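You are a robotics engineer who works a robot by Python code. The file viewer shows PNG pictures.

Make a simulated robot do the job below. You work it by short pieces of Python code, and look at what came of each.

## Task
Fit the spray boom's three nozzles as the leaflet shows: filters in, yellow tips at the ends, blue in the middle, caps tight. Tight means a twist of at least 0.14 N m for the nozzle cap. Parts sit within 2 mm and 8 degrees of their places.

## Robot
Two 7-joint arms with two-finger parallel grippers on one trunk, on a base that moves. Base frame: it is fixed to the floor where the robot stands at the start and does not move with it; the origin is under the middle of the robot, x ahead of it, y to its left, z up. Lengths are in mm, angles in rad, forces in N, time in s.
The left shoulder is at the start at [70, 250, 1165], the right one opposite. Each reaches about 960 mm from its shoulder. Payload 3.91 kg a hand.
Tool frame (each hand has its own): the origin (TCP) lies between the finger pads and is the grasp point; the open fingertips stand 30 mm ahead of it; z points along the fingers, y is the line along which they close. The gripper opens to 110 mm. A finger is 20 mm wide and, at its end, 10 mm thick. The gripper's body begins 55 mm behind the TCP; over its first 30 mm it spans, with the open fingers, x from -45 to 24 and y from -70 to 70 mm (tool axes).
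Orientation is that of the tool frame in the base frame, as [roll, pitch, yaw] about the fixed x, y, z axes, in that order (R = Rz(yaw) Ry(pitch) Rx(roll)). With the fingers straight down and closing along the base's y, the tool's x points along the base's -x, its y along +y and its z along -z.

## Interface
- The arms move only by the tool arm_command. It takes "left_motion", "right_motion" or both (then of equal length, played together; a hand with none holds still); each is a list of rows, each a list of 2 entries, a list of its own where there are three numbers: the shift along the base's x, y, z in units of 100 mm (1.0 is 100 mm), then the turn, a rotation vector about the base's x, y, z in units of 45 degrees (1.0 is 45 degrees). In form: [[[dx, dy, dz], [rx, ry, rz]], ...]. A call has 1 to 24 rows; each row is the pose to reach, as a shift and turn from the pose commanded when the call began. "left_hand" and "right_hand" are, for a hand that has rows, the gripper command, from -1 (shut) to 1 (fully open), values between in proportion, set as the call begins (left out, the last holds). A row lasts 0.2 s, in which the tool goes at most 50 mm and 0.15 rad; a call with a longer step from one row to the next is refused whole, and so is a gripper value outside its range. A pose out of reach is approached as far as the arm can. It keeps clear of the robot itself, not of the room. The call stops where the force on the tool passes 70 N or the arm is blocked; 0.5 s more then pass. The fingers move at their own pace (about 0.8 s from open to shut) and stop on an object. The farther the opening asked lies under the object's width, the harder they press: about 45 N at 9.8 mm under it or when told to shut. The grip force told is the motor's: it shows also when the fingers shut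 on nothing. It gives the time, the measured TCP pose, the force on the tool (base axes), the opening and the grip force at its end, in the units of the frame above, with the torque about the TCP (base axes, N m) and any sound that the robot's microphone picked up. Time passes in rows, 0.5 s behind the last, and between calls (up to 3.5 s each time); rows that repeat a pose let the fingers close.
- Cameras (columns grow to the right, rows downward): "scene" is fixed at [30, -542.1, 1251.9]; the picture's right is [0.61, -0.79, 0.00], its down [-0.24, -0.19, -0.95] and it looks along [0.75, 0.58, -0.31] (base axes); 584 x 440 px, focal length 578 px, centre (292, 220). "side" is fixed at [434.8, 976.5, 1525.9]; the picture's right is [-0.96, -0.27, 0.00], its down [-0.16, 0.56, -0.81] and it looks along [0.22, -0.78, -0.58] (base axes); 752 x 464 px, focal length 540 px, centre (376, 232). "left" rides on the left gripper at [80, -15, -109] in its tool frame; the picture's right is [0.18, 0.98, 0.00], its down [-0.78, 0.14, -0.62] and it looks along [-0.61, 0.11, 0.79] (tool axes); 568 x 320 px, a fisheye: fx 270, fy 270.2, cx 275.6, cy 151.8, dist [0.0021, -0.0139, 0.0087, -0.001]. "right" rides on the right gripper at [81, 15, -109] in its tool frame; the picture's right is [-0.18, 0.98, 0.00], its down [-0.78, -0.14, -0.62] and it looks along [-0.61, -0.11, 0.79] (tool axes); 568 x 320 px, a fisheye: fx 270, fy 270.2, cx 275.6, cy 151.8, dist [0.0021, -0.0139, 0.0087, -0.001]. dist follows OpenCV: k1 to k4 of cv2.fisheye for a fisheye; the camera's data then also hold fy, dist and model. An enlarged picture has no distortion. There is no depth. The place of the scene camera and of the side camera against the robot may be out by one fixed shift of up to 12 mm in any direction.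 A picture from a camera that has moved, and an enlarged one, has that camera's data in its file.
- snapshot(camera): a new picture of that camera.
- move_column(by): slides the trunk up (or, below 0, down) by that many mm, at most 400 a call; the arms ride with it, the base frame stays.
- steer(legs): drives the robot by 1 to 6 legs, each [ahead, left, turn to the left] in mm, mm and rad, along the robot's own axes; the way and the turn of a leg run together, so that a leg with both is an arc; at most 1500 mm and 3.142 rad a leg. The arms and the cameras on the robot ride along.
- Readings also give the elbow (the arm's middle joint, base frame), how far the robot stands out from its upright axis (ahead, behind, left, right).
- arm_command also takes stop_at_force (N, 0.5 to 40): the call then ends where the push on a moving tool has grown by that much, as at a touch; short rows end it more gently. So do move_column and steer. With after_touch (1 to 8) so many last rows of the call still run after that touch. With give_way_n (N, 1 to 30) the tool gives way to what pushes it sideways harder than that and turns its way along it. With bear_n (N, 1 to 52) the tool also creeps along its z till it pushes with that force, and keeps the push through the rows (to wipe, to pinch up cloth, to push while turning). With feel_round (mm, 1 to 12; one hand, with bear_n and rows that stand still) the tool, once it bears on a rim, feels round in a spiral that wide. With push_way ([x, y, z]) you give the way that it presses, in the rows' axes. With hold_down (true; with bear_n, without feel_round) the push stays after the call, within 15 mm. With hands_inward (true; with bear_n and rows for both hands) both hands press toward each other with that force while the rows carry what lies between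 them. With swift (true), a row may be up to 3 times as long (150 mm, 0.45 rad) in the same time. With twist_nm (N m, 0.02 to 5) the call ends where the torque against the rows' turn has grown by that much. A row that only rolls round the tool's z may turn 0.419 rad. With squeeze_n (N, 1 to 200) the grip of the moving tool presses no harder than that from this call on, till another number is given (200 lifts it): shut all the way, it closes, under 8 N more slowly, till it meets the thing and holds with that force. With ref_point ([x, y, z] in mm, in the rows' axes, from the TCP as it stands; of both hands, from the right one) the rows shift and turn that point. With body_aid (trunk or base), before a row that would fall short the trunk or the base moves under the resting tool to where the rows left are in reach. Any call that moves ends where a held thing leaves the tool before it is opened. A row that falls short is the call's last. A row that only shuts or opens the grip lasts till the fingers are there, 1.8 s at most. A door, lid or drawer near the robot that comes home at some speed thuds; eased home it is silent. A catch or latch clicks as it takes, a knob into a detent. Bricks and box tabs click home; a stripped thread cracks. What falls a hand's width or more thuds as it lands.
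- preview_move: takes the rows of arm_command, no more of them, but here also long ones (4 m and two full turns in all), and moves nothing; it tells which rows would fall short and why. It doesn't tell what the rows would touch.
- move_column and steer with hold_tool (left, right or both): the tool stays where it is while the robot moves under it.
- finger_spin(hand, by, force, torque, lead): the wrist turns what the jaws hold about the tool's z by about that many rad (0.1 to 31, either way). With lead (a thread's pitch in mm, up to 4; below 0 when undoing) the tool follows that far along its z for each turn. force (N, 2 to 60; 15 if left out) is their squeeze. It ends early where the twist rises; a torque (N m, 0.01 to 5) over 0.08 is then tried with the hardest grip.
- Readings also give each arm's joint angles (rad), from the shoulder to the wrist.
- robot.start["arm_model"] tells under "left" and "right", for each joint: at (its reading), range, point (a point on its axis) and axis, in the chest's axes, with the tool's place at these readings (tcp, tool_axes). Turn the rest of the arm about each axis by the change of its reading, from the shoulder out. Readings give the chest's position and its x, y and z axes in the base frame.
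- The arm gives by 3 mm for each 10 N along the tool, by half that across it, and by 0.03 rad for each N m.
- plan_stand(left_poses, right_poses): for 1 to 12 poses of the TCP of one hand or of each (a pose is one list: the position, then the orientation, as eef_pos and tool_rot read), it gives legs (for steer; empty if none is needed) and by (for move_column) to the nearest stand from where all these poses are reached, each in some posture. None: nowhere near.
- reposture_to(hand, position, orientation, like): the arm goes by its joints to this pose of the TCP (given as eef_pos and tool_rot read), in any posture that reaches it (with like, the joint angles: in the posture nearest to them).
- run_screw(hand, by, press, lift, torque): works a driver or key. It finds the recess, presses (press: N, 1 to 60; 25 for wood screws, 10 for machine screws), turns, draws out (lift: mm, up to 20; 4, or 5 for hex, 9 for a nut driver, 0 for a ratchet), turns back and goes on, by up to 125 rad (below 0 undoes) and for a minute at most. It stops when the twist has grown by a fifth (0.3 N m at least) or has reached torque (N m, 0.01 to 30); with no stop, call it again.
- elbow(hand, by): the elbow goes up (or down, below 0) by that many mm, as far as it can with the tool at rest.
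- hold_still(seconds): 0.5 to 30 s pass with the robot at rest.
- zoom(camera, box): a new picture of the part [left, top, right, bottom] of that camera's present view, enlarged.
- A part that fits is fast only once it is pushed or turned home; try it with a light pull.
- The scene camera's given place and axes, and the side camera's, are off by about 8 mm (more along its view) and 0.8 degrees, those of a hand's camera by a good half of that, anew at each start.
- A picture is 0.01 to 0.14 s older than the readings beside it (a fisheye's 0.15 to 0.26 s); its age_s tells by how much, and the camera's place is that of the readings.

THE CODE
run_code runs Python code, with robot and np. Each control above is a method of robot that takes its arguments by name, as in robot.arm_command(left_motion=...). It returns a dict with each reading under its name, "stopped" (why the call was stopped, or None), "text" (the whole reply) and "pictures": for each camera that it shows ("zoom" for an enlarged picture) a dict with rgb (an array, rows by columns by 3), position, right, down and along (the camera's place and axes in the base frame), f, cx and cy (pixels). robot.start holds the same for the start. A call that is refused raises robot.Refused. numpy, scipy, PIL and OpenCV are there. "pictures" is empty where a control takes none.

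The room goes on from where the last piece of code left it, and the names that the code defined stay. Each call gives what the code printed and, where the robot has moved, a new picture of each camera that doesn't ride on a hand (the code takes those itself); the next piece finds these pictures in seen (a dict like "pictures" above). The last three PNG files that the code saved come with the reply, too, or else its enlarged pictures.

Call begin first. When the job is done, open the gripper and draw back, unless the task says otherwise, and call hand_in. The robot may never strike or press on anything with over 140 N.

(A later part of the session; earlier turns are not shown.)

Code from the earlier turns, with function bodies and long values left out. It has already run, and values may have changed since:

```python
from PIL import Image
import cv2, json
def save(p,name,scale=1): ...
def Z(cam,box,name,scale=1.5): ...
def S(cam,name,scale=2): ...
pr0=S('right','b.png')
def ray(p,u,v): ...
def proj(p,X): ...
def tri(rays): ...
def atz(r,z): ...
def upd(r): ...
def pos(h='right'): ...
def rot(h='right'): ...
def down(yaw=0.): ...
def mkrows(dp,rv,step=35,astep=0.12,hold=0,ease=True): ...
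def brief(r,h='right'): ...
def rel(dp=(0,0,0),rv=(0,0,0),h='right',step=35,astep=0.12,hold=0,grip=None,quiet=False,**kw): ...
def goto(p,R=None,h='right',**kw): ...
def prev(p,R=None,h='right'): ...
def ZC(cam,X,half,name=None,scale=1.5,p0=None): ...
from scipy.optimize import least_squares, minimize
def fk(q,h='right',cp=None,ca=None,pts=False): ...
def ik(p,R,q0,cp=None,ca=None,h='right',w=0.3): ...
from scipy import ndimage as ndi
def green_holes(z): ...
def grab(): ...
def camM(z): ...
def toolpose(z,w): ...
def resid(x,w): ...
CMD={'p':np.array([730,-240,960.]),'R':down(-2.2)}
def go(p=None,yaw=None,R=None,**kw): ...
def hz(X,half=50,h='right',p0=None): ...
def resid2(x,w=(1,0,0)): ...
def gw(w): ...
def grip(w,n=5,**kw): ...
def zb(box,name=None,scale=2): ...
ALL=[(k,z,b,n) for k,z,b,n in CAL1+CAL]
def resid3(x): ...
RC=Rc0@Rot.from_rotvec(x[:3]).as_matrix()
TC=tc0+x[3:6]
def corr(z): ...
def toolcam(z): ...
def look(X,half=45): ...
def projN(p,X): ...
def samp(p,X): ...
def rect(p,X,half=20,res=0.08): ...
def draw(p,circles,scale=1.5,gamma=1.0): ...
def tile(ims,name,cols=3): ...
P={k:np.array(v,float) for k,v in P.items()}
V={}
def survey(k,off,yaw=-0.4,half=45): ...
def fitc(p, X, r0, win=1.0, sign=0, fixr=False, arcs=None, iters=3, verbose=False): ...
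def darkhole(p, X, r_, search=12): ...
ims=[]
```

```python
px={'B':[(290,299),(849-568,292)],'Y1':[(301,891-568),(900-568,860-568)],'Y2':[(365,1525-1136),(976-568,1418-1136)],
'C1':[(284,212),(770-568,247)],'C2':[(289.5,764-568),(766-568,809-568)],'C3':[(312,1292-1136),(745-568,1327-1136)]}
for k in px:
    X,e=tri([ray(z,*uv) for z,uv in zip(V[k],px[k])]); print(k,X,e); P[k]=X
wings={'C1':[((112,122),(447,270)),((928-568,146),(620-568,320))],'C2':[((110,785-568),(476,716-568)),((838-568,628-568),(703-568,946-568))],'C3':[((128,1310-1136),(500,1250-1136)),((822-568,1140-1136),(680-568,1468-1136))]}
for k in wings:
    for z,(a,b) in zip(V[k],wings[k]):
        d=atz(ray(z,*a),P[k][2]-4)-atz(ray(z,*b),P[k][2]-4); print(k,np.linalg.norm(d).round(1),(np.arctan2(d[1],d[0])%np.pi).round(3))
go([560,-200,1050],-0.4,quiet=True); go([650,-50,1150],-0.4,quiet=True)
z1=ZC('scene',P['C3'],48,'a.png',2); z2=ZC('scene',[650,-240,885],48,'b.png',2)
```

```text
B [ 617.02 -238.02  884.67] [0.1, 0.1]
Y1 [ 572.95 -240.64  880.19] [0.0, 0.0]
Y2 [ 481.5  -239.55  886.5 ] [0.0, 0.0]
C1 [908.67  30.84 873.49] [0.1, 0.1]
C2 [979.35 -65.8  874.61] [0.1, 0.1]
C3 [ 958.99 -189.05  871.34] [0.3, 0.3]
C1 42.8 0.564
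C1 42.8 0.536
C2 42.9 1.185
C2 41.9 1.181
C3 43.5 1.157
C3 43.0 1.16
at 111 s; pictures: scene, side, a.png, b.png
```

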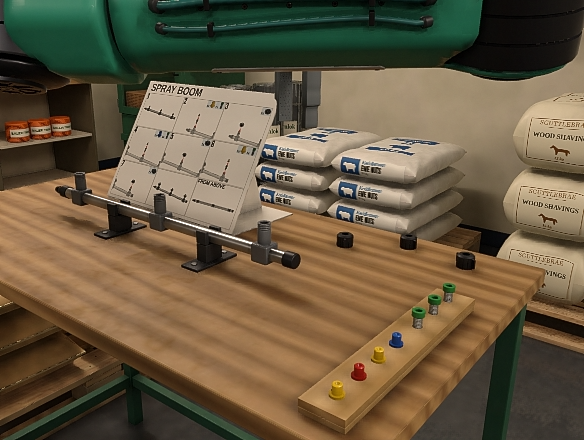

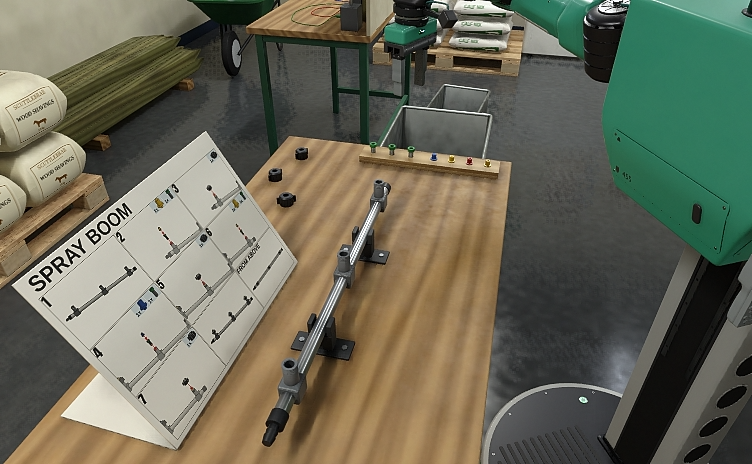

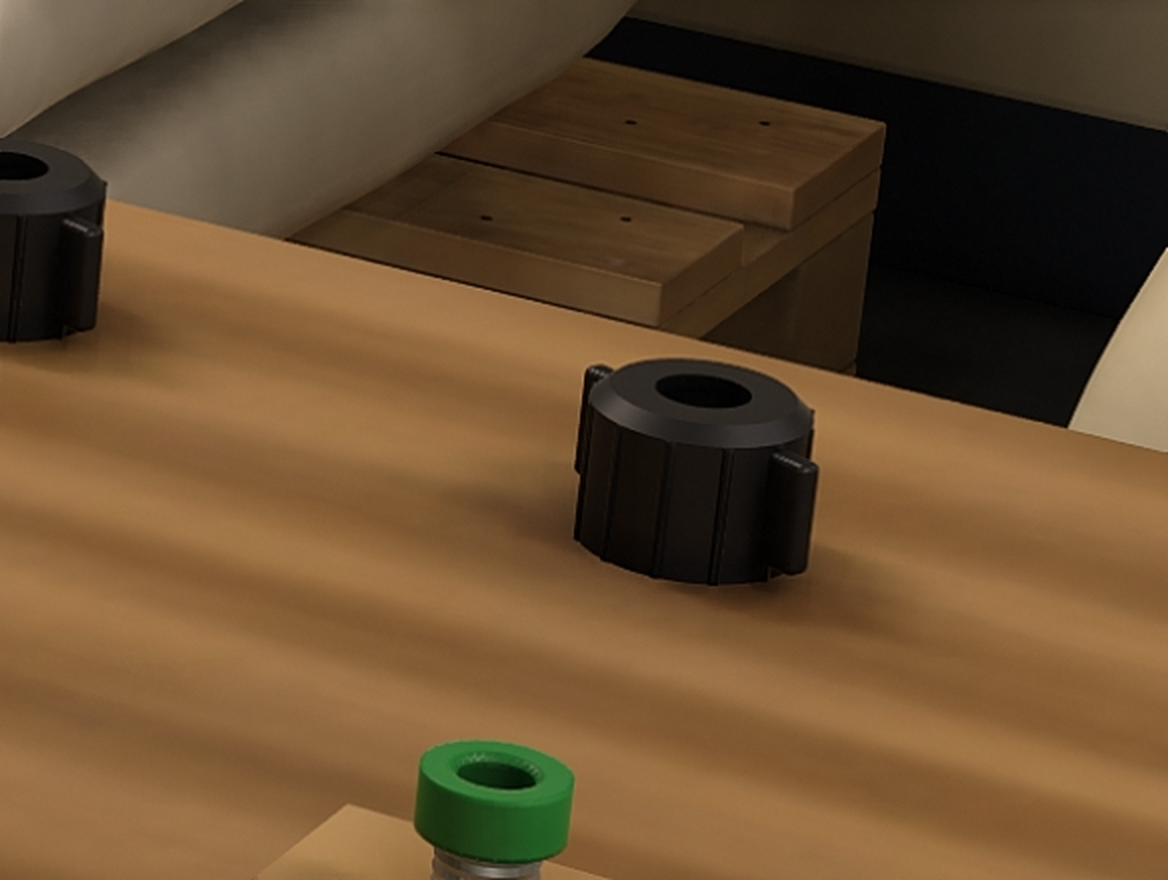

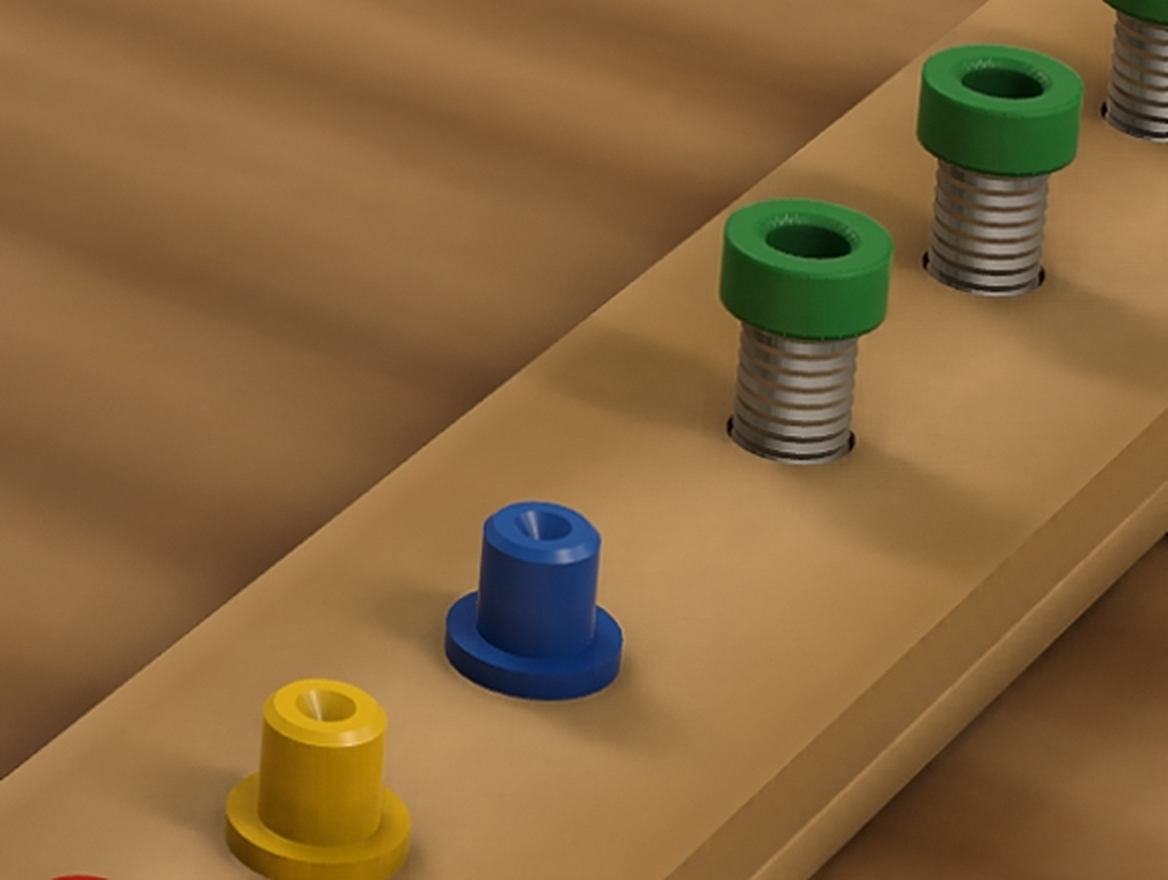

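```python
def est():
    p=robot.snapshot(camera='right')['pictures']['right']; p['tcp']=pos(); p['R']=rot().as_matrix()
    return toolpose(p,0.5)
def touch(dist,F=2.0,step=1.0,back=0):
    n=int(np.ceil(dist/step)); rows=[[[0,0,-dist*(i+1)/n/100],[0,0,0]] for i in range(n)]
    r=upd(robot.arm_command(right_motion=rows,stop_at_force=F)); brief(r)
    t,R=est()
    if r['stopped']: CMD['p']=np.r_[CMD['p'][:2],t[2]]
    else: CMD['p']=CMD['p']-[0,0,dist]
    print('  est',t); return r
grip(0,2)
go(P['N3']+[0,0,70],quiet=True); go(P['N3']+[0,0,38],hold=2)
r=touch(14); print(r['text'])
z=zb([226,50,326,150],'a.png')
ZC('scene',P['N3'],48,'b.png')
```

```text
t 112.0 pos [650.6, -48.3, 1149.8] rot [-3.135, -0.004, 2.74] F [-0.1, 0.0, 0.1] T [0.0, -0.01, 0.01] w 0.0 gf 34.8 | stopped: None
t 114.4 pos [687.1, 41.3, 988.0] rot [-3.14, -0.002, 2.742] F [0.3, -1.0, -0.1] T [0.0, -0.01, 0.0] w 0.0 gf 34.5 | stopped: None
t 116.7 pos [687.7, 39.4, 981.1] rot [-3.14, -0.004, 2.742] F [-0.4, 0.2, 0.1] T [-0.03, 0.01, -0.02] w 0.0 gf 34.2 | stopped: stopped in row 9 (right hand): the force on the tool changed by as much as was asked; the commanded pose now lies on the row's line, as far along as the tool got
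  est [687.86  40.65 980.52]
time_s: 116.7
left_eef_pos: [240.5, 728.4, 1303.1]
left_tool_rot: [-3.138, -0.001, -2.593]
left_force: [-0.2, 0.3, -0.4]
left_ft_torque: [0.01, -0.01, -0.01]
left_grip_width: 110.0
left_grip_force: 0.0
left_joint angles: [2.297, 1.3, -1.707, 1.957, -1.155, 2.007, -2.405]
left_elbow: [-92.1, 771.7, 1331.7]
right_eef_pos: [687.7, 39.4, 981.1]
right_tool_rot: [-3.14, -0.004, 2.742]
right_force: [-0.4, 0.2, 0.1]
right_ft_torque: [-0.03, 0.01, -0.02]
right_grip_width: 0.0
right_grip_force: 34.2
right_joint angles: [1.105, 1.354, -1.274, 2.11, -1.735, 1.485, -1.447]
right_elbow: [568.4, -309.0, 1205.6]
right joints allow a turn about the tool's z of: [4.363, -1.571]
trunk travel left (down, up): [-684.0, 256.0]
robot x, y, heading: [95.3, 147.9, 0.547]
stands out: [512.0, 290.0, 705.0, 713.0]
chest position: [97.2, 148.9, 1248.4]
chest axes: [[0.8535, 0.5211, -0.0026], [-0.5211, 0.8535, 0.0], [0.0022, 0.0014, 1.0]]
stopped in row 9 (right hand): the force on the tool changed by as much as was asked; the commanded pose now lies on the row's line, as far along as the tool got
at 117 s; pictures: scene, side, a.png, b.png
```

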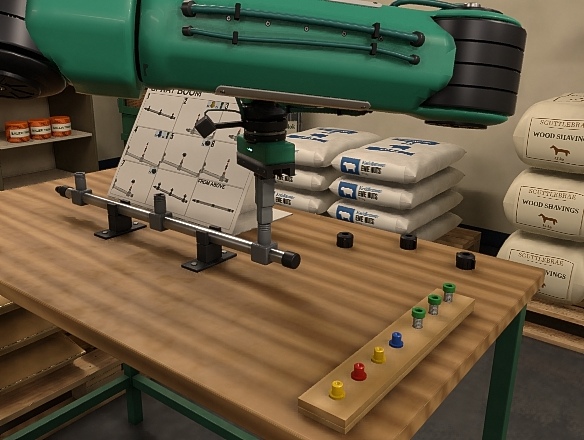

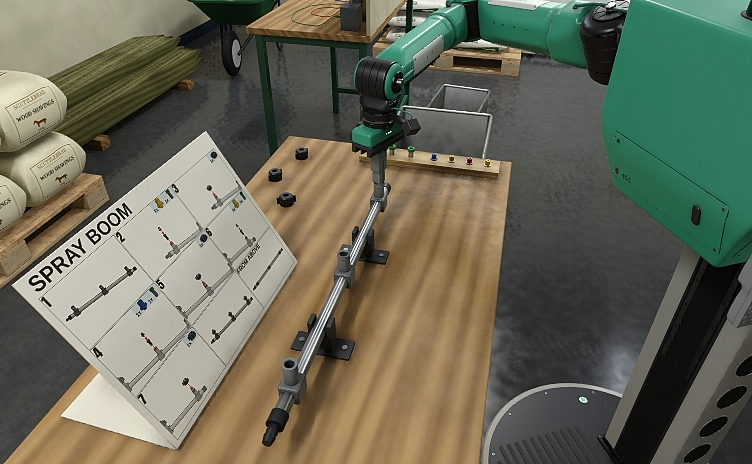

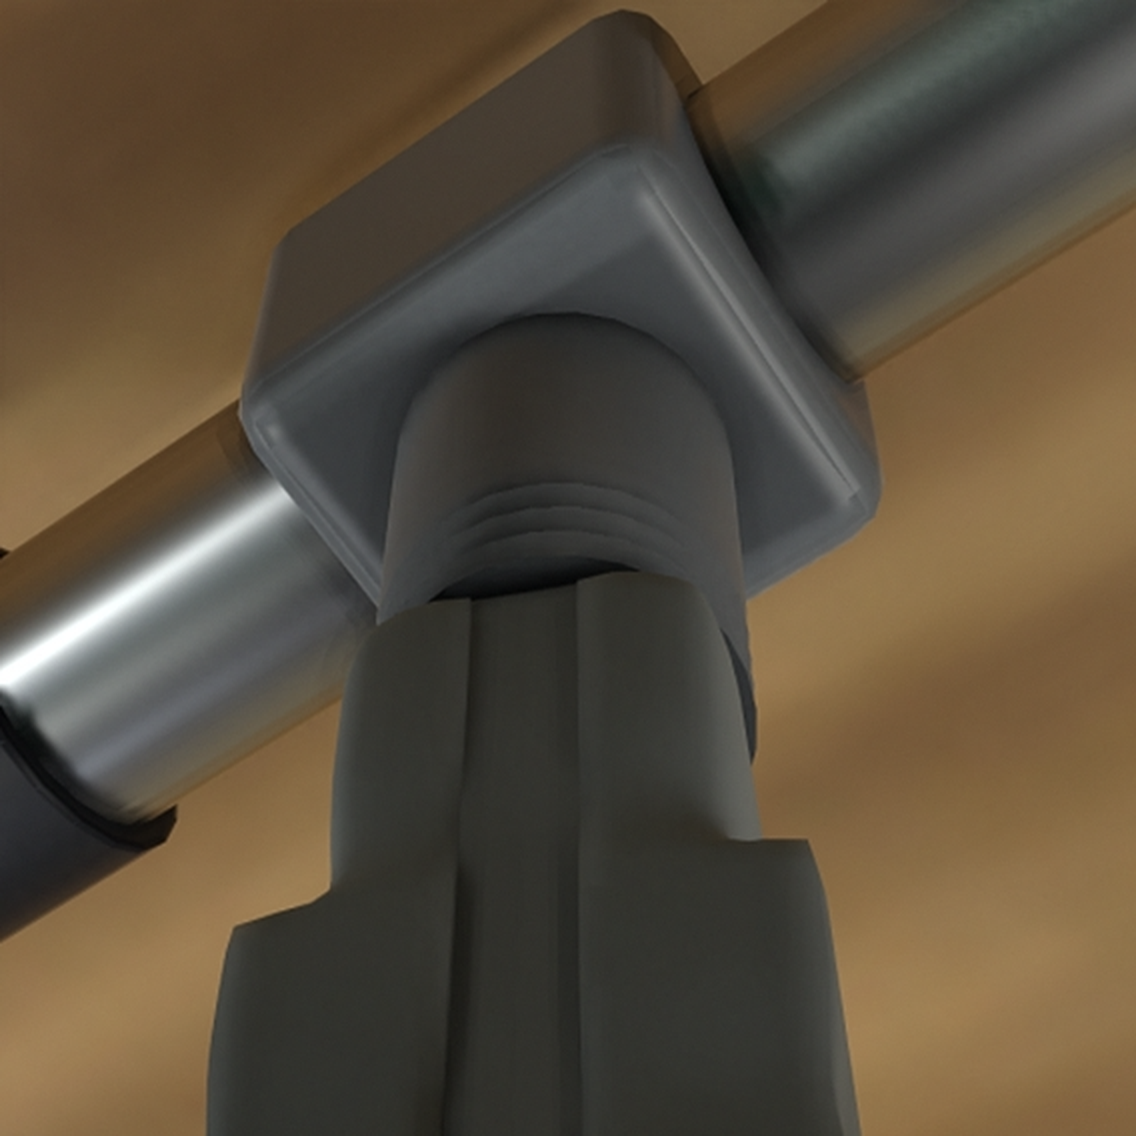

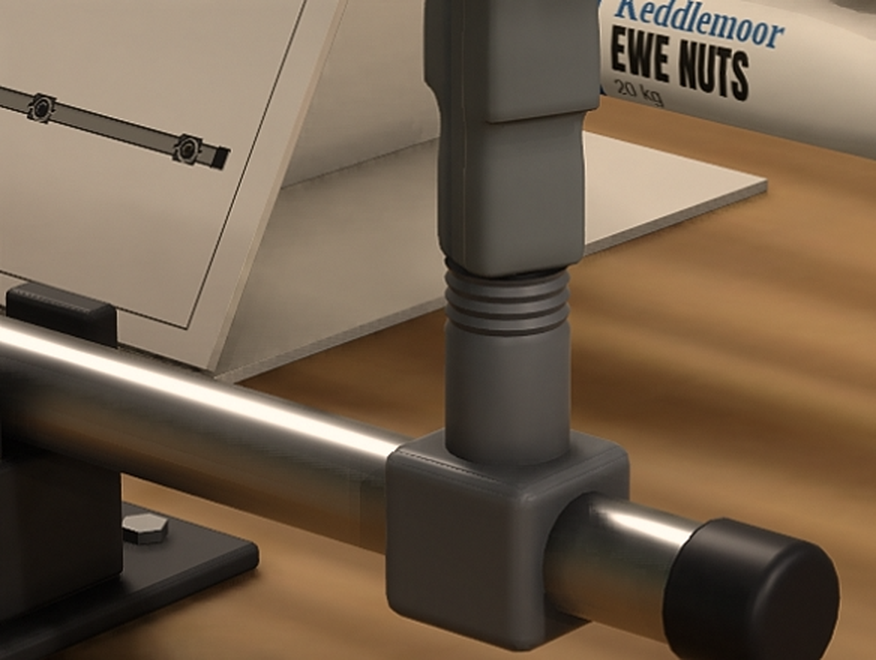

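```python
go(P['N3']+[0,0,90],quiet=True)
for k in ['N1','N2','N3']: P[k][2]=949.7
FP={'F1':np.array([777.24,-235.94,891.7]),'F2':np.array([727.27,-236.77,891.7]),'F3':np.array([677.32,-237.52,891.7])}; P.update(FP)
rr=[]
for k,z,b,n in ALL:
    c=corr(z); X=atz(ray(c,b[0],b[1]),890.7); X,r_,e=fitc(c,X,4.6,0.8,1); Xo,ro,eo=fitc(c,X+[0,0,0.5],9,0.8,0,arcs=(100,180)); rr.append((r_,ro,*(Xo-X)[:2]))
rr=np.array(rr); print(np.median(rr,0),rr.std(0))
RH=float(np.median(rr[:,0]))
def tlook(Xt,half=45):
    # enlarged hand picture about a point given in the tool frame; returns a camera in 'up' frame U=(x=-tool x,y=tool y,z=-tool z)
    fish=dict(pr0); fish['position']=TC; fish['right'],fish['down'],fish['along']=RC.T
    u,v=proj(fish,np.array(Xt)*[-1,1,-1]); u=np.clip(u,half,568-half); v=np.clip(v,half,320-half)
    z=zb([float(u-half),float(v-half),float(u+half),float(v+half)]); t,R=toolpose(z,0.5)
    c=dict(z); Fl=np.array([-1,1,-1.]); c['position']=TC*Fl; c['right'],c['down'],c['along']=RC.T*Fl; c['t']=t; c['RU']=R*Fl
    return c
def toU(X,c=None):
    if c is None: t,R=est(); return (R*[-1,1,-1.]).T@(X-t)
    return c['RU'].T@(X-c['t'])
def byr(c,X,r_,rtrue): return c['position']+(X-c['position'])*rtrue/r_
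def shiftU(d,**kw):
    dw=(CMD['R'].as_matrix()*[-1,1,-1.])@np.array(d,float); kw.setdefault('hold',3); kw.setdefault('quiet',True); return go(CMD['p']+dw,**kw)
def meas_hole(Xw,rtrue,search=4,half=45,win=0.8):
    Xu=toU(Xw); c=tlook(Xu,half); X=darkhole(c,Xu,rtrue,search); X,r_,e=fitc(c,X,rtrue,win,1); Xr=byr(c,X,r_,rtrue)
    print('  pose-z',X,'r %.2f e %.3f'%(r_,e),'by-radius',Xr); return c,X,r_,Xr
go([760,-200,1040],quiet=True,grip=gw(34)); go(P['F1']+[0,0,45],hold=3)
for i in range(2):
    c,X,r_,Xr=meas_hole(P['F1']-[0,0,1],RH); m=(X+Xr)/2; shiftU([m[0],m[1],0])
c,X,r_,Xr=meas_hole(P['F1']-[0,0,1],RH); Image.fromarray(draw(c,[(X,r_)])).save('a.png')
```

```text
[ 4.55  8.95  0.11 -0.1 ] [0.02 0.03 0.14 0.05]
t 121.2 pos [776.8, -234.9, 936.4] rot [-3.138, -0.001, 2.742] F [-0.2, 0.2, -0.1] T [-0.02, 0.0, -0.03] w 33.9 gf 0.1 | stopped: None
  pose-z [  1.31  -0.91 -46.14] r 4.60 e 0.020 by-radius [  0.3   -0.71 -44.17]
  pose-z [  0.44   0.51 -45.43] r 4.57 e 0.018 by-radius [ -0.     0.59 -44.56]
  pose-z [  0.49   0.4  -45.43] r 4.58 e 0.019 by-radius [ -0.07   0.5  -44.35]
at 124 s; pictures: scene, side, a.png
```

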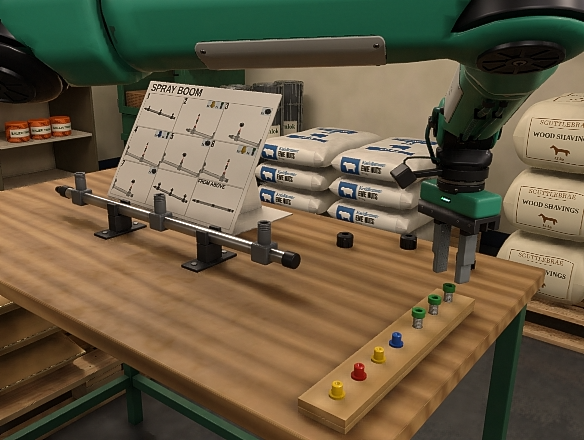

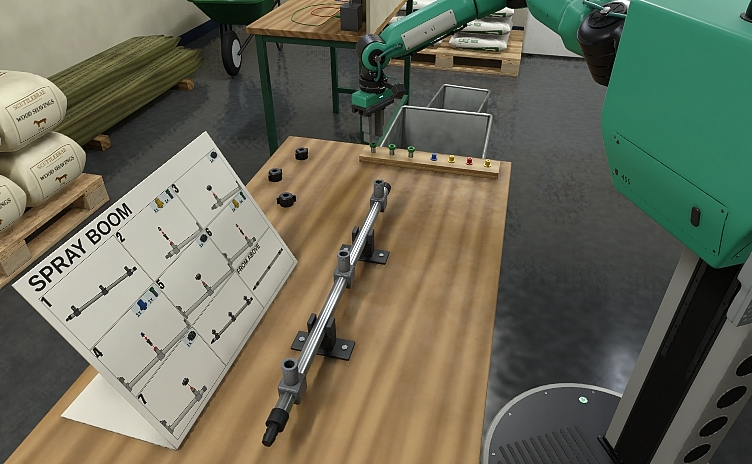

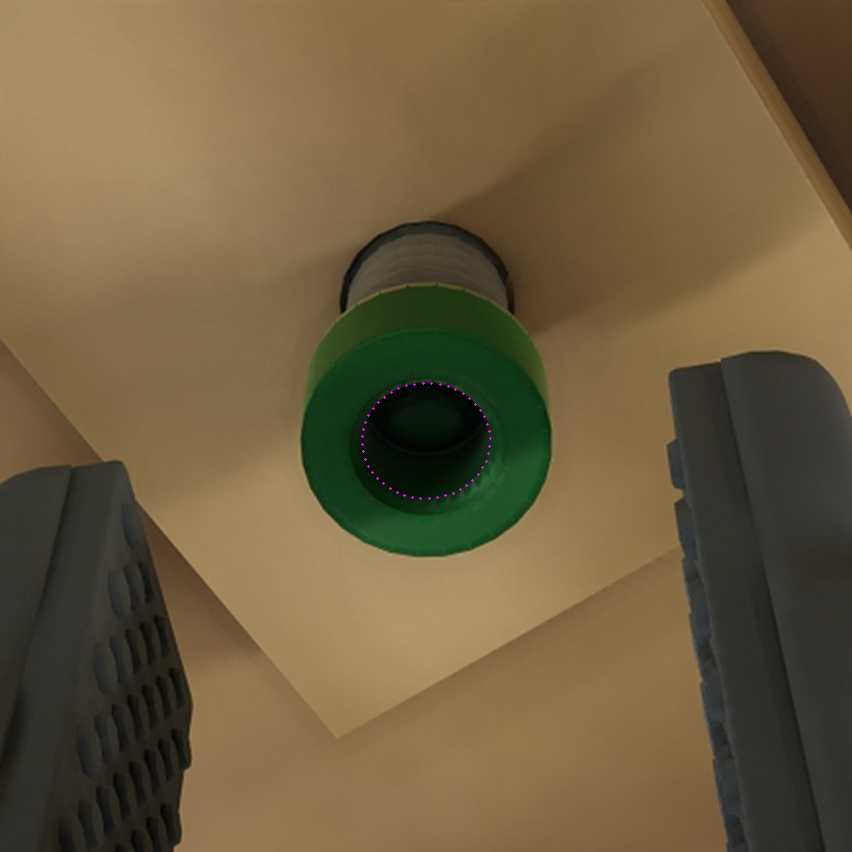

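```python
shiftU([0.2,0.2,-21])
c,X,r_,Xr=meas_hole(P['F1']-[0,0,1],RH); Image.fromarray(draw(c,[(X,r_)])).save('a.png')
ZC('scene',P['F1'],48,'b.png'); ZC('side',P['F1'],62,'c.png')
```

```text
pose-z [  2.49  -4.65 -26.09] r 4.34 e 0.089 by-radius [  6.35  -5.57 -32.54]
at 124 s; pictures: scene, side, a.png, b.png, c.png
```

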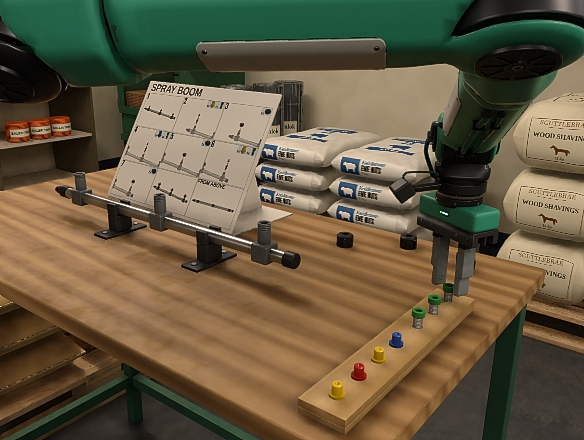

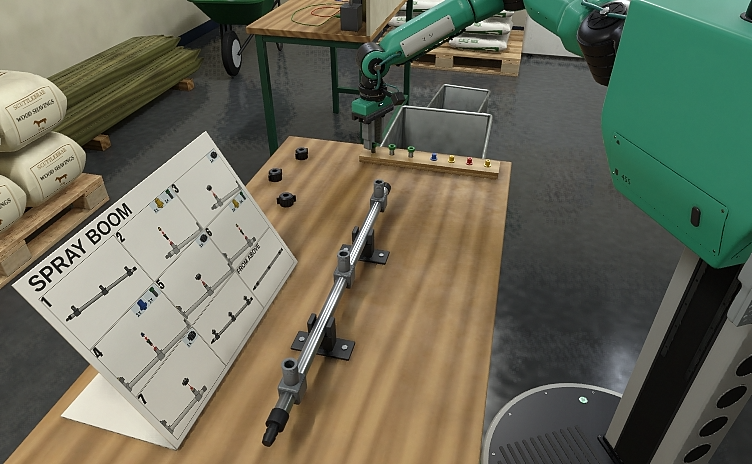

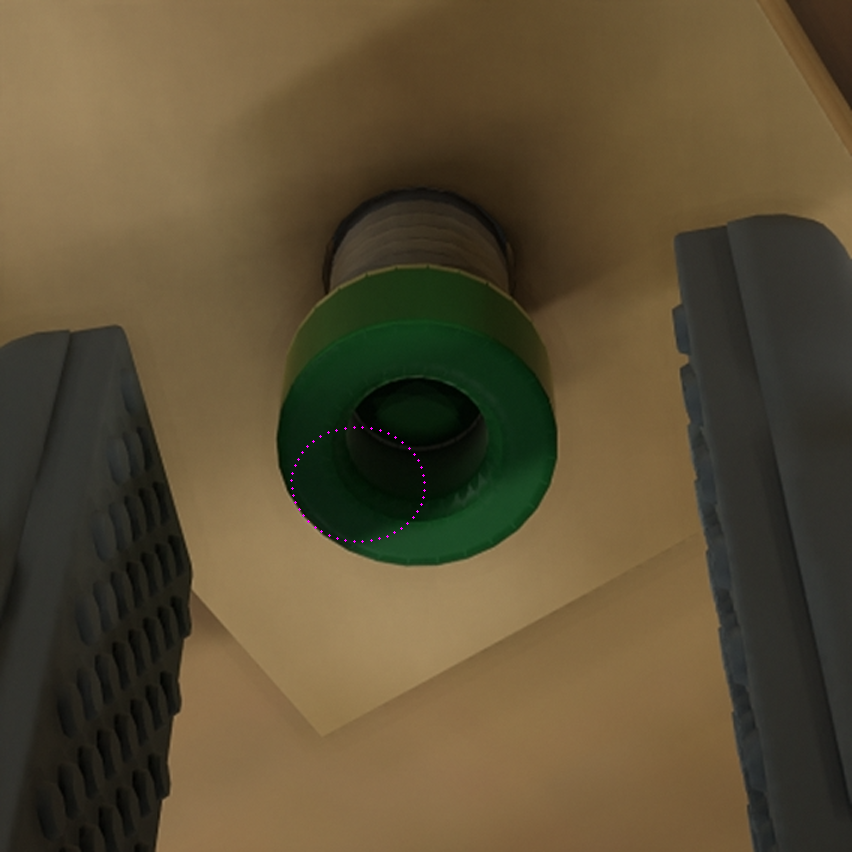

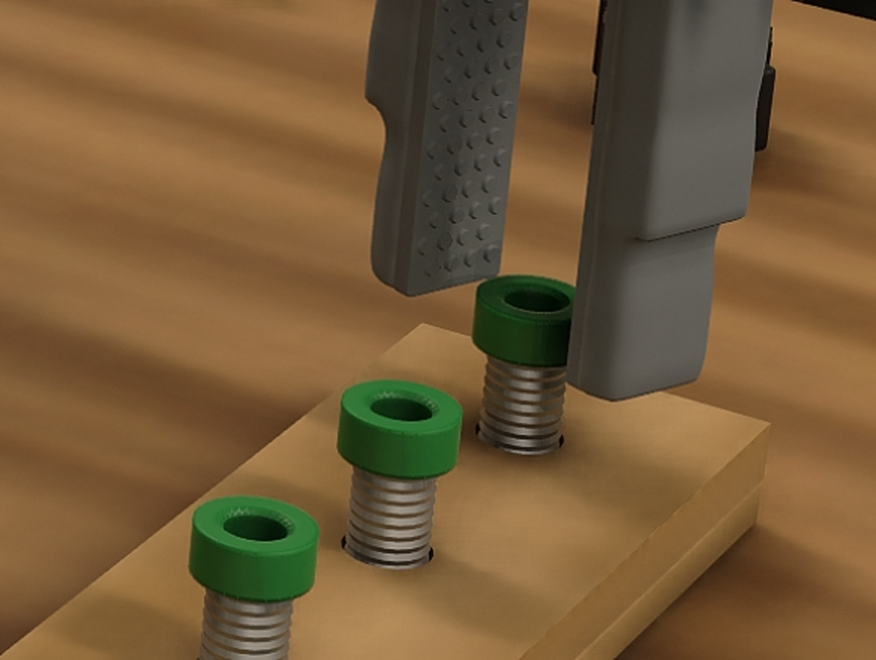

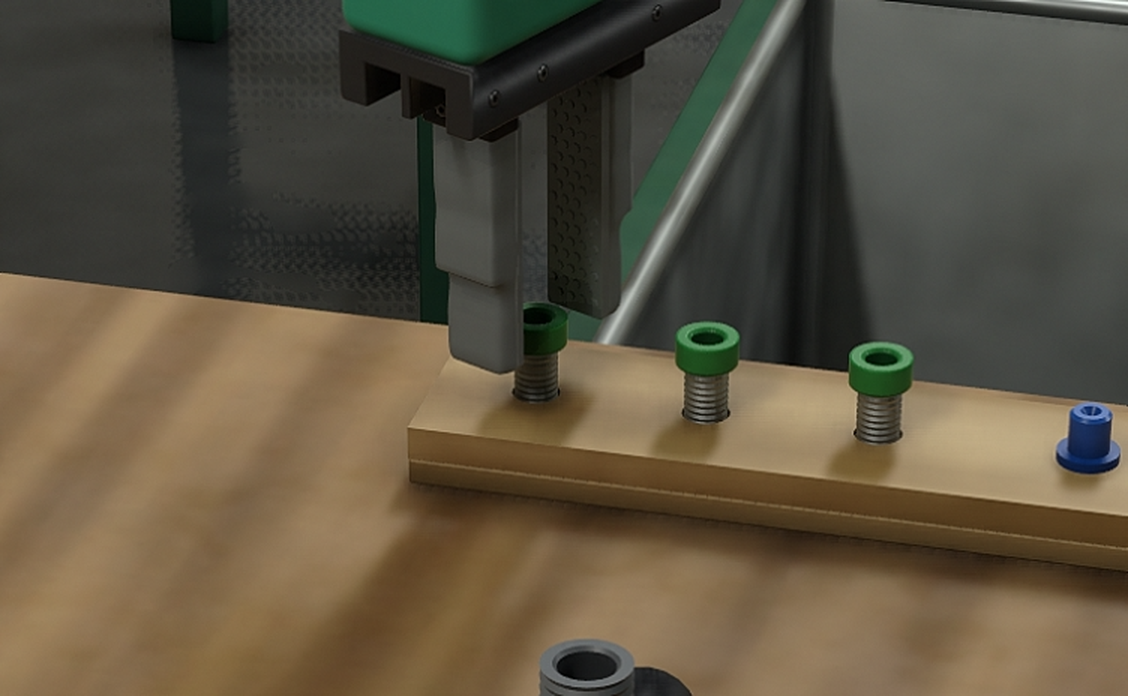

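```python
def chroma(c,col):
    a=c['rgb'].astype(np.float32)+6; s=a.sum(2)
    if col=='g': m=(a[...,1]-a[...,0])/s*2.5+0.3
    elif col=='b': m=(a[...,2]-a[...,0])/s*1.5+0.3
    elif col=='y': m=(0.2-a[...,2]/s)*5+0.1
    d=dict(c); d['rgb']=np.repeat((np.exp(np.clip(m,-0.2,1.2)*2)*18)[...,None],3,2); return d
def meas_rim(c,X,r0,col=None,win=2.5,arcs=(85,180)):
    d=chroma(c,col) if col else c
    X,r_,e=fitc(d,X,r0,win,-1 if col else 0,fixr=True,arcs=arcs)
    X,r_,e=fitc(c,X,r0,0.4,0,arcs=arcs); return X,r_,e
Xu=toU(P['F1']-[0,0,.5],c); X,r_,e=meas_rim(c,Xu,9,'g'); print(X,r_,e,byr(c,X,r_,8.97))
Xh,rh,e=fitc(c,X-[0,0,.5],RH,0.4,0); print(Xh,rh,e,byr(c,Xh,rh,RH))
Image.fromarray(draw(c,[(X,r_),(Xh,rh),(X-[0,0,7],r_)])).save('a.png')
```

```text
[  0.16  -0.31 -25.59] 8.984469635376986 0.006294762045341347 [  0.03  -0.29 -25.37]
[ -0.1   -0.26 -26.09] 4.569535889788513 0.030156364960555813 [ -0.51  -0.18 -25.39]
at 124 s; pictures: a.png
```

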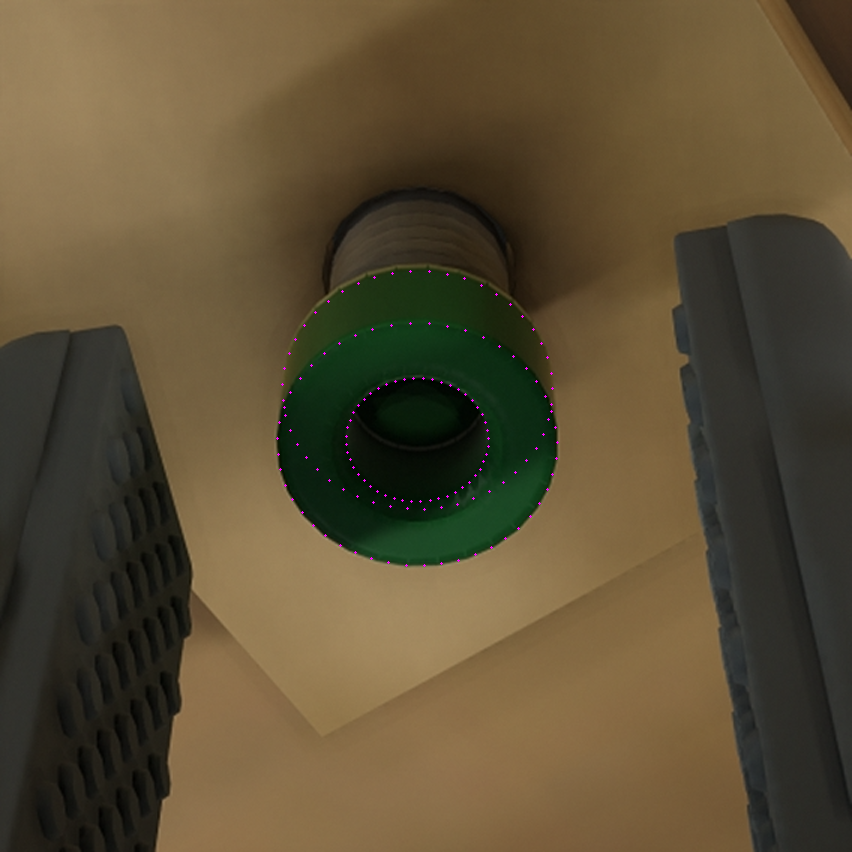

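```python
def meas_filter(zu,name=None,xy=(0,0)):
    c=tlook([0,0,zu-10],50); X,r_,e=meas_rim(c,[xy[0],xy[1],zu],9,'g'); Xr=byr(c,X,r_,8.97); print('  filter rim',X,round(r_,2),round(e,3),'by-radius',Xr)
    if name: Image.fromarray(draw(c,[(X,r_),(X-[0,0,7.5],r_)])).save(name)
    return c,Xr
shiftU([0,0,-2]); meas_filter(-23.5)
r=grip(0,8,squeeze_n=10); print(r['text'][-300:])
meas_filter(-23.5,'a.png')
go(CMD['p']+[0,0,8],step=2,hold=1); go(CMD['p']+[0,0,37],step=6,hold=3)
c,XF=meas_filter(-23.5,'b.png')
zs=ZC('scene',P['F1']+[0,0,25],48,'c.png')
```

```text
filter rim [  0.83   0.03 -23.5 ] 9.02 0.001 by-radius [  0.39   0.11 -22.76]
t 128.3 pos [777.2, -236.6, 915.7] rot [3.141, -0.007, 2.742] F [-0.1, 0.2, 0.9] T [0.0, 0.04, -0.01] w 16.2 gf 12.9 | stopped: None
turn about the tool's z of: [5.236, -0.698]
trunk travel left (down, up): [-684.0, 256.0]
robot x, y, heading: [95.3, 147.9, 0.547]
stands out: [485.0, 290.0, 703.0, 736.0]
chest position: [95.6, 146.8, 1246.0]
chest axes: [[0.8535, 0.5211, -0.0021], [-0.5211, 0.8535, 0.0005], [0.0021, 0.0007, 1.0]]
  filter rim [  0.32  -0.07 -23.5 ] 9.0 0.034 by-radius [  0.08  -0.02 -23.09]
t 129.4 pos [778.9, -235.7, 920.0] rot [3.141, -0.007, 2.742] F [-0.7, -0.6, 0.0] T [0.03, 0.0, 0.0] w 16.2 gf 12.3 | stopped: None
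t 131.5 pos [778.1, -236.6, 956.7] rot [3.142, -0.005, 2.743] F [0.7, -0.7, -0.4] T [-0.02, -0.03, 0.03] w 16.2 gf 12.7 | stopped: None
  filter rim [  0.34  -0.07 -23.5 ] 8.98 0.034 by-radius [  0.21  -0.05 -23.29]
at 132 s; pictures: scene, side, a.png, b.png, c.png
```

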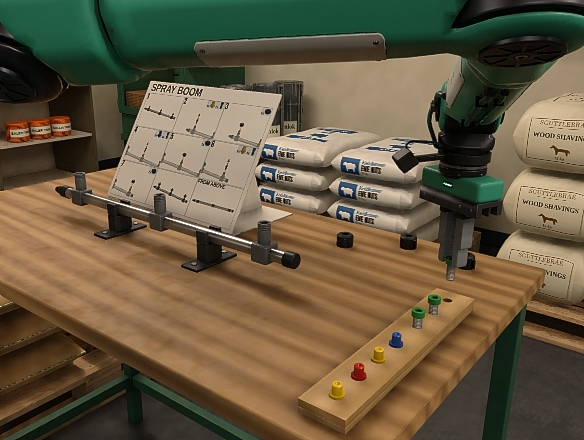

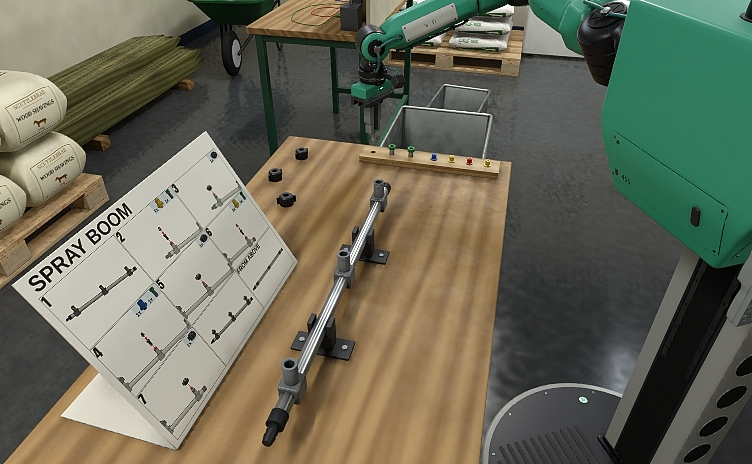

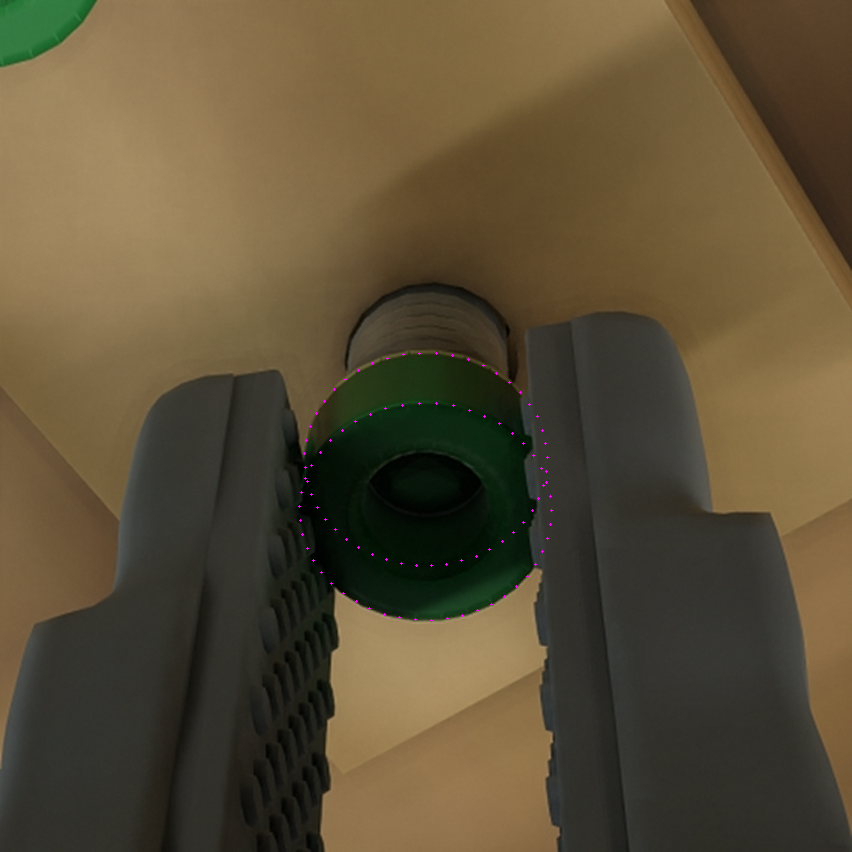

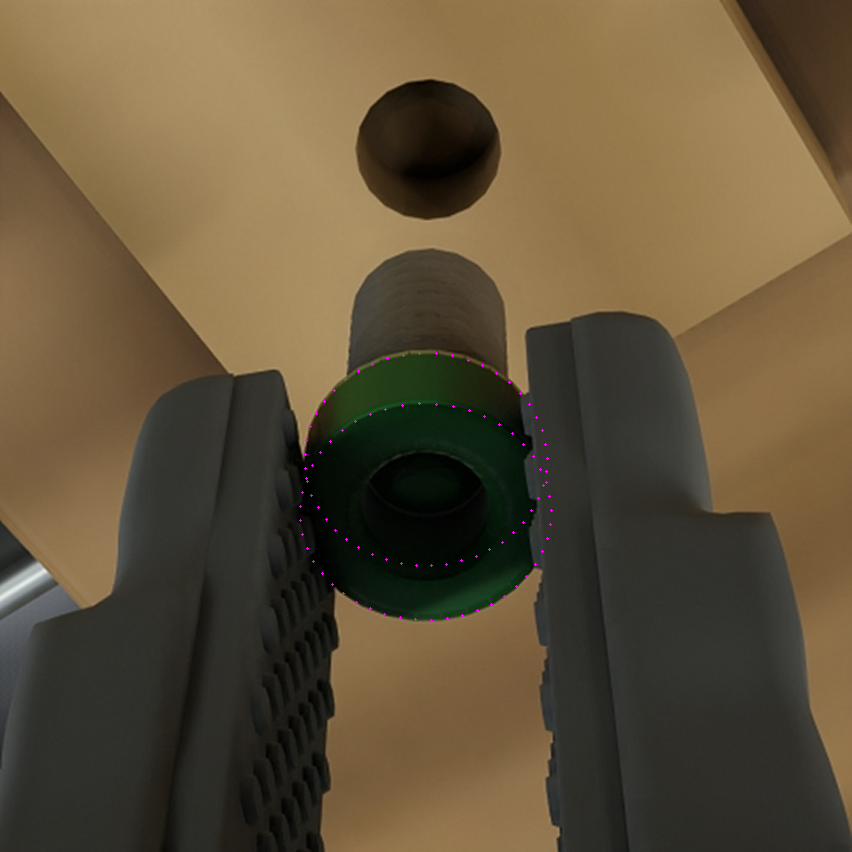

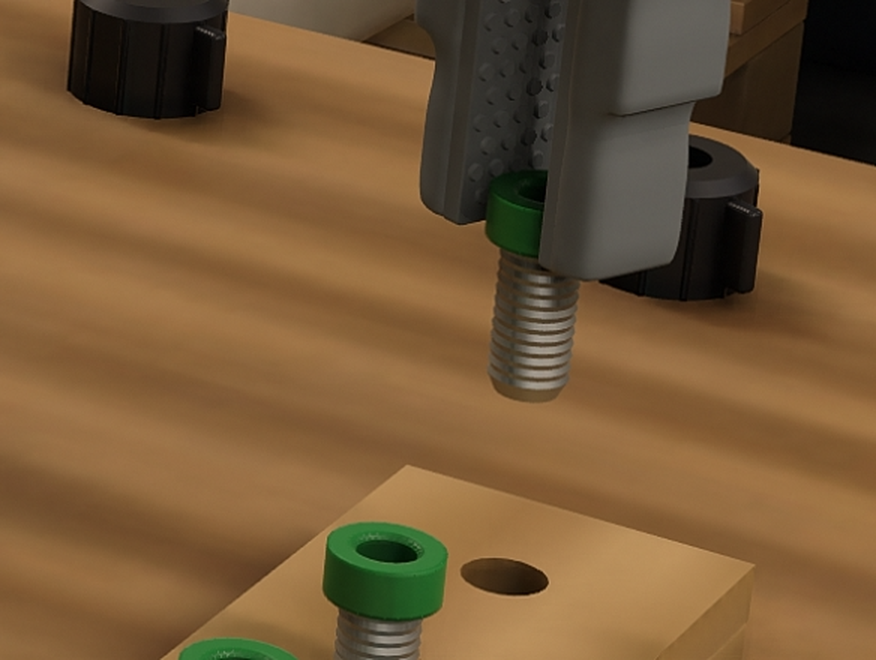

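```python
def meas_stem(k,name=None,extra=[],arcs=None):
    Xu=toU(P[k]); c=tlook(Xu+[0,0,5],50); Xu=toU(P[k],c)
    X=darkhole(c,Xu-[0,0,1],7,4); Xb,rb,eb=fitc(c,X,6.95,0.8,1,arcs=arcs); Xo,ro,eo=fitc(c,Xb+[0,0,1],10.97,0.6,0,arcs=arcs)
    print('  stem bore',Xb,round(rb,2),round(eb,3),'rim',Xo,round(ro,2),round(eo,3),'by-radius',byr(c,Xo,ro,10.96),byr(c,Xb,rb,6.94))
    if name: Image.fromarray(draw(c,[(Xb,rb),(Xo,ro)]+extra,gamma=0.7)).save(name)
    return c,Xo,byr(c,Xo,ro,10.96)
go([778,-236,1060],quiet=True); go([690,0,1065],quiet=True); go(P['N1']+[0,0,115],quiet=True,hold=1); go(P['N1']+[0,0,92],step=10,hold=3)
c,Xo,Xr=meas_stem('N1','a.png',[([0.2,0,-55],6.3)])
meas_filter(-23.5)
ZC('side',P['N1']+[0,0,25],62,'b.png')
```

```text
t 140.3 pos [676.8, 541.2, 1040.0] rot [-3.14, -0.005, 2.743] F [0.5, 0.3, -0.3] T [0.0, -0.01, 0.02] w 16.2 gf 12.2 | stopped: None
  stem bore [  1.66  -1.02 -91.83] 6.91 0.001 rim [  1.61  -1.02 -90.83] 10.97 0.021 by-radius [  1.57  -1.01 -90.73] [  1.99  -1.09 -92.66]
  filter rim [  0.37  -0.09 -23.5 ] 8.97 0.031 by-radius [  0.39  -0.09 -23.53]
at 140 s; pictures: scene, side, a.png, b.png
```

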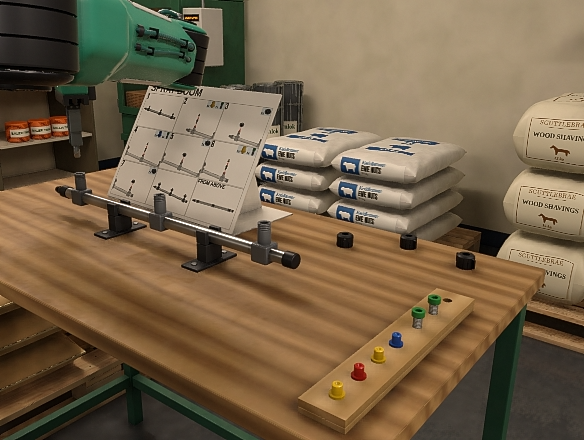

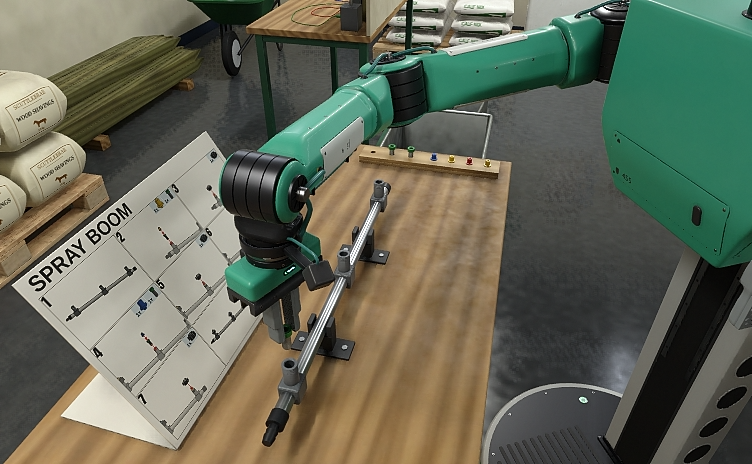

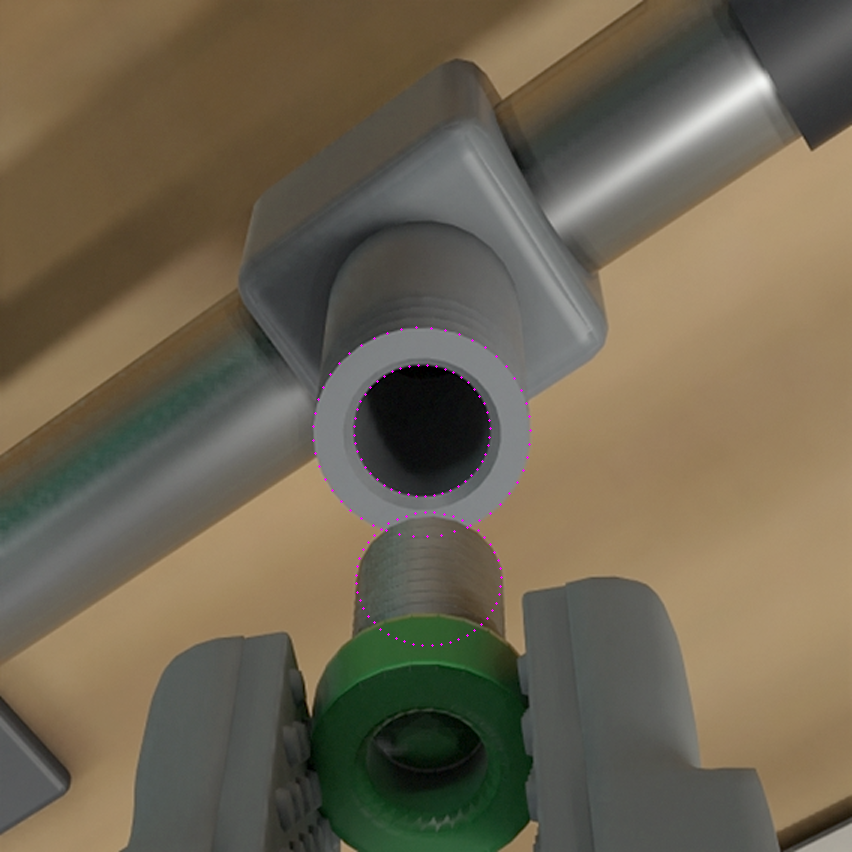

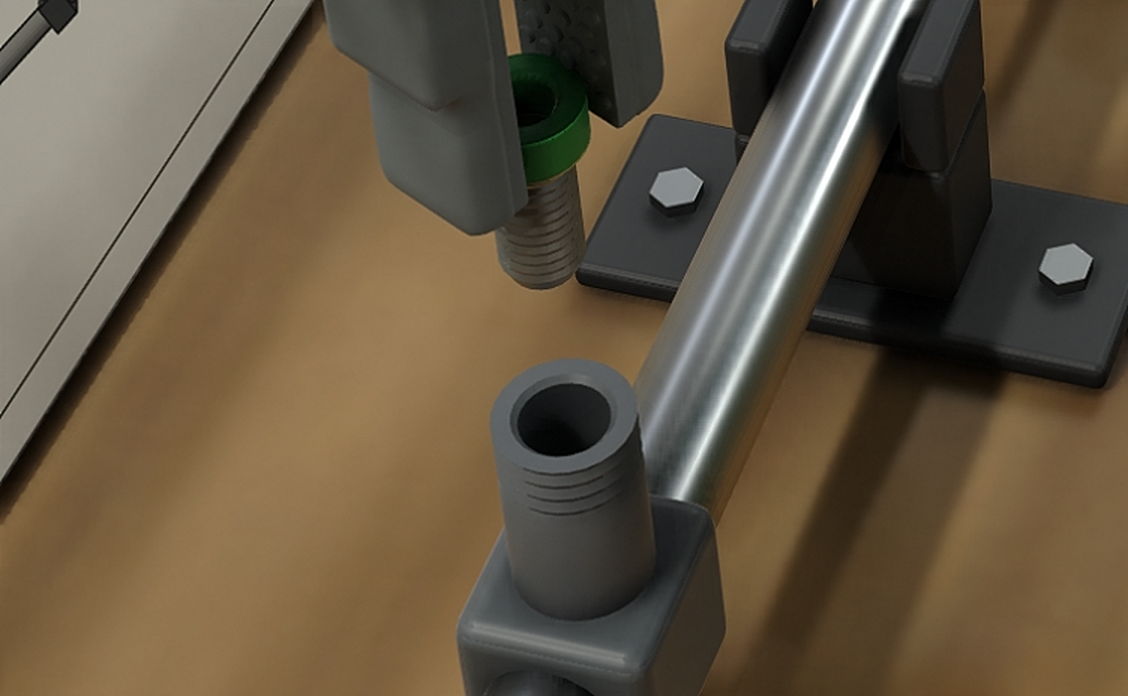

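```python
def meas_stem2(k,name=None,extra=[],arcs=(0,125),X0=None):
    c=tlook(toU(P[k])+[0,0,5],50); Xu=toU(P[k],c)
    if X0 is not None: Xu[:2]=X0
    Xo,ro,eo=fitc(c,Xu,10.97,2.0,0,fixr=True,arcs=arcs); Xo,ro,eo=fitc(c,Xo,10.97,0.5,0,arcs=arcs)
    Xr=byr(c,Xo,ro,10.96); print('  stem rim',Xo,round(ro,2),round(eo,3),'by-radius',Xr)
    if name: Image.fromarray(draw(c,[(Xo,ro)]+extra,gamma=0.7)).save(name)
    return c,Xo,Xr
shiftU([1.3,-0.9,-28],step=7)
c,Xo,Xr=meas_stem2('N1','a.png',X0=(0.2,0))
ZC('side',P['N1']+[0,0,10],62,'b.png'); ZC('scene',P['N1']+[0,0,10],48,'c.png')
```

```text
stem rim [  1.68  -1.06 -63.03] 10.73 0.103 by-radius [  3.42  -1.4  -66.76]
at 142 s; pictures: scene, side, a.png, b.png, c.png
```

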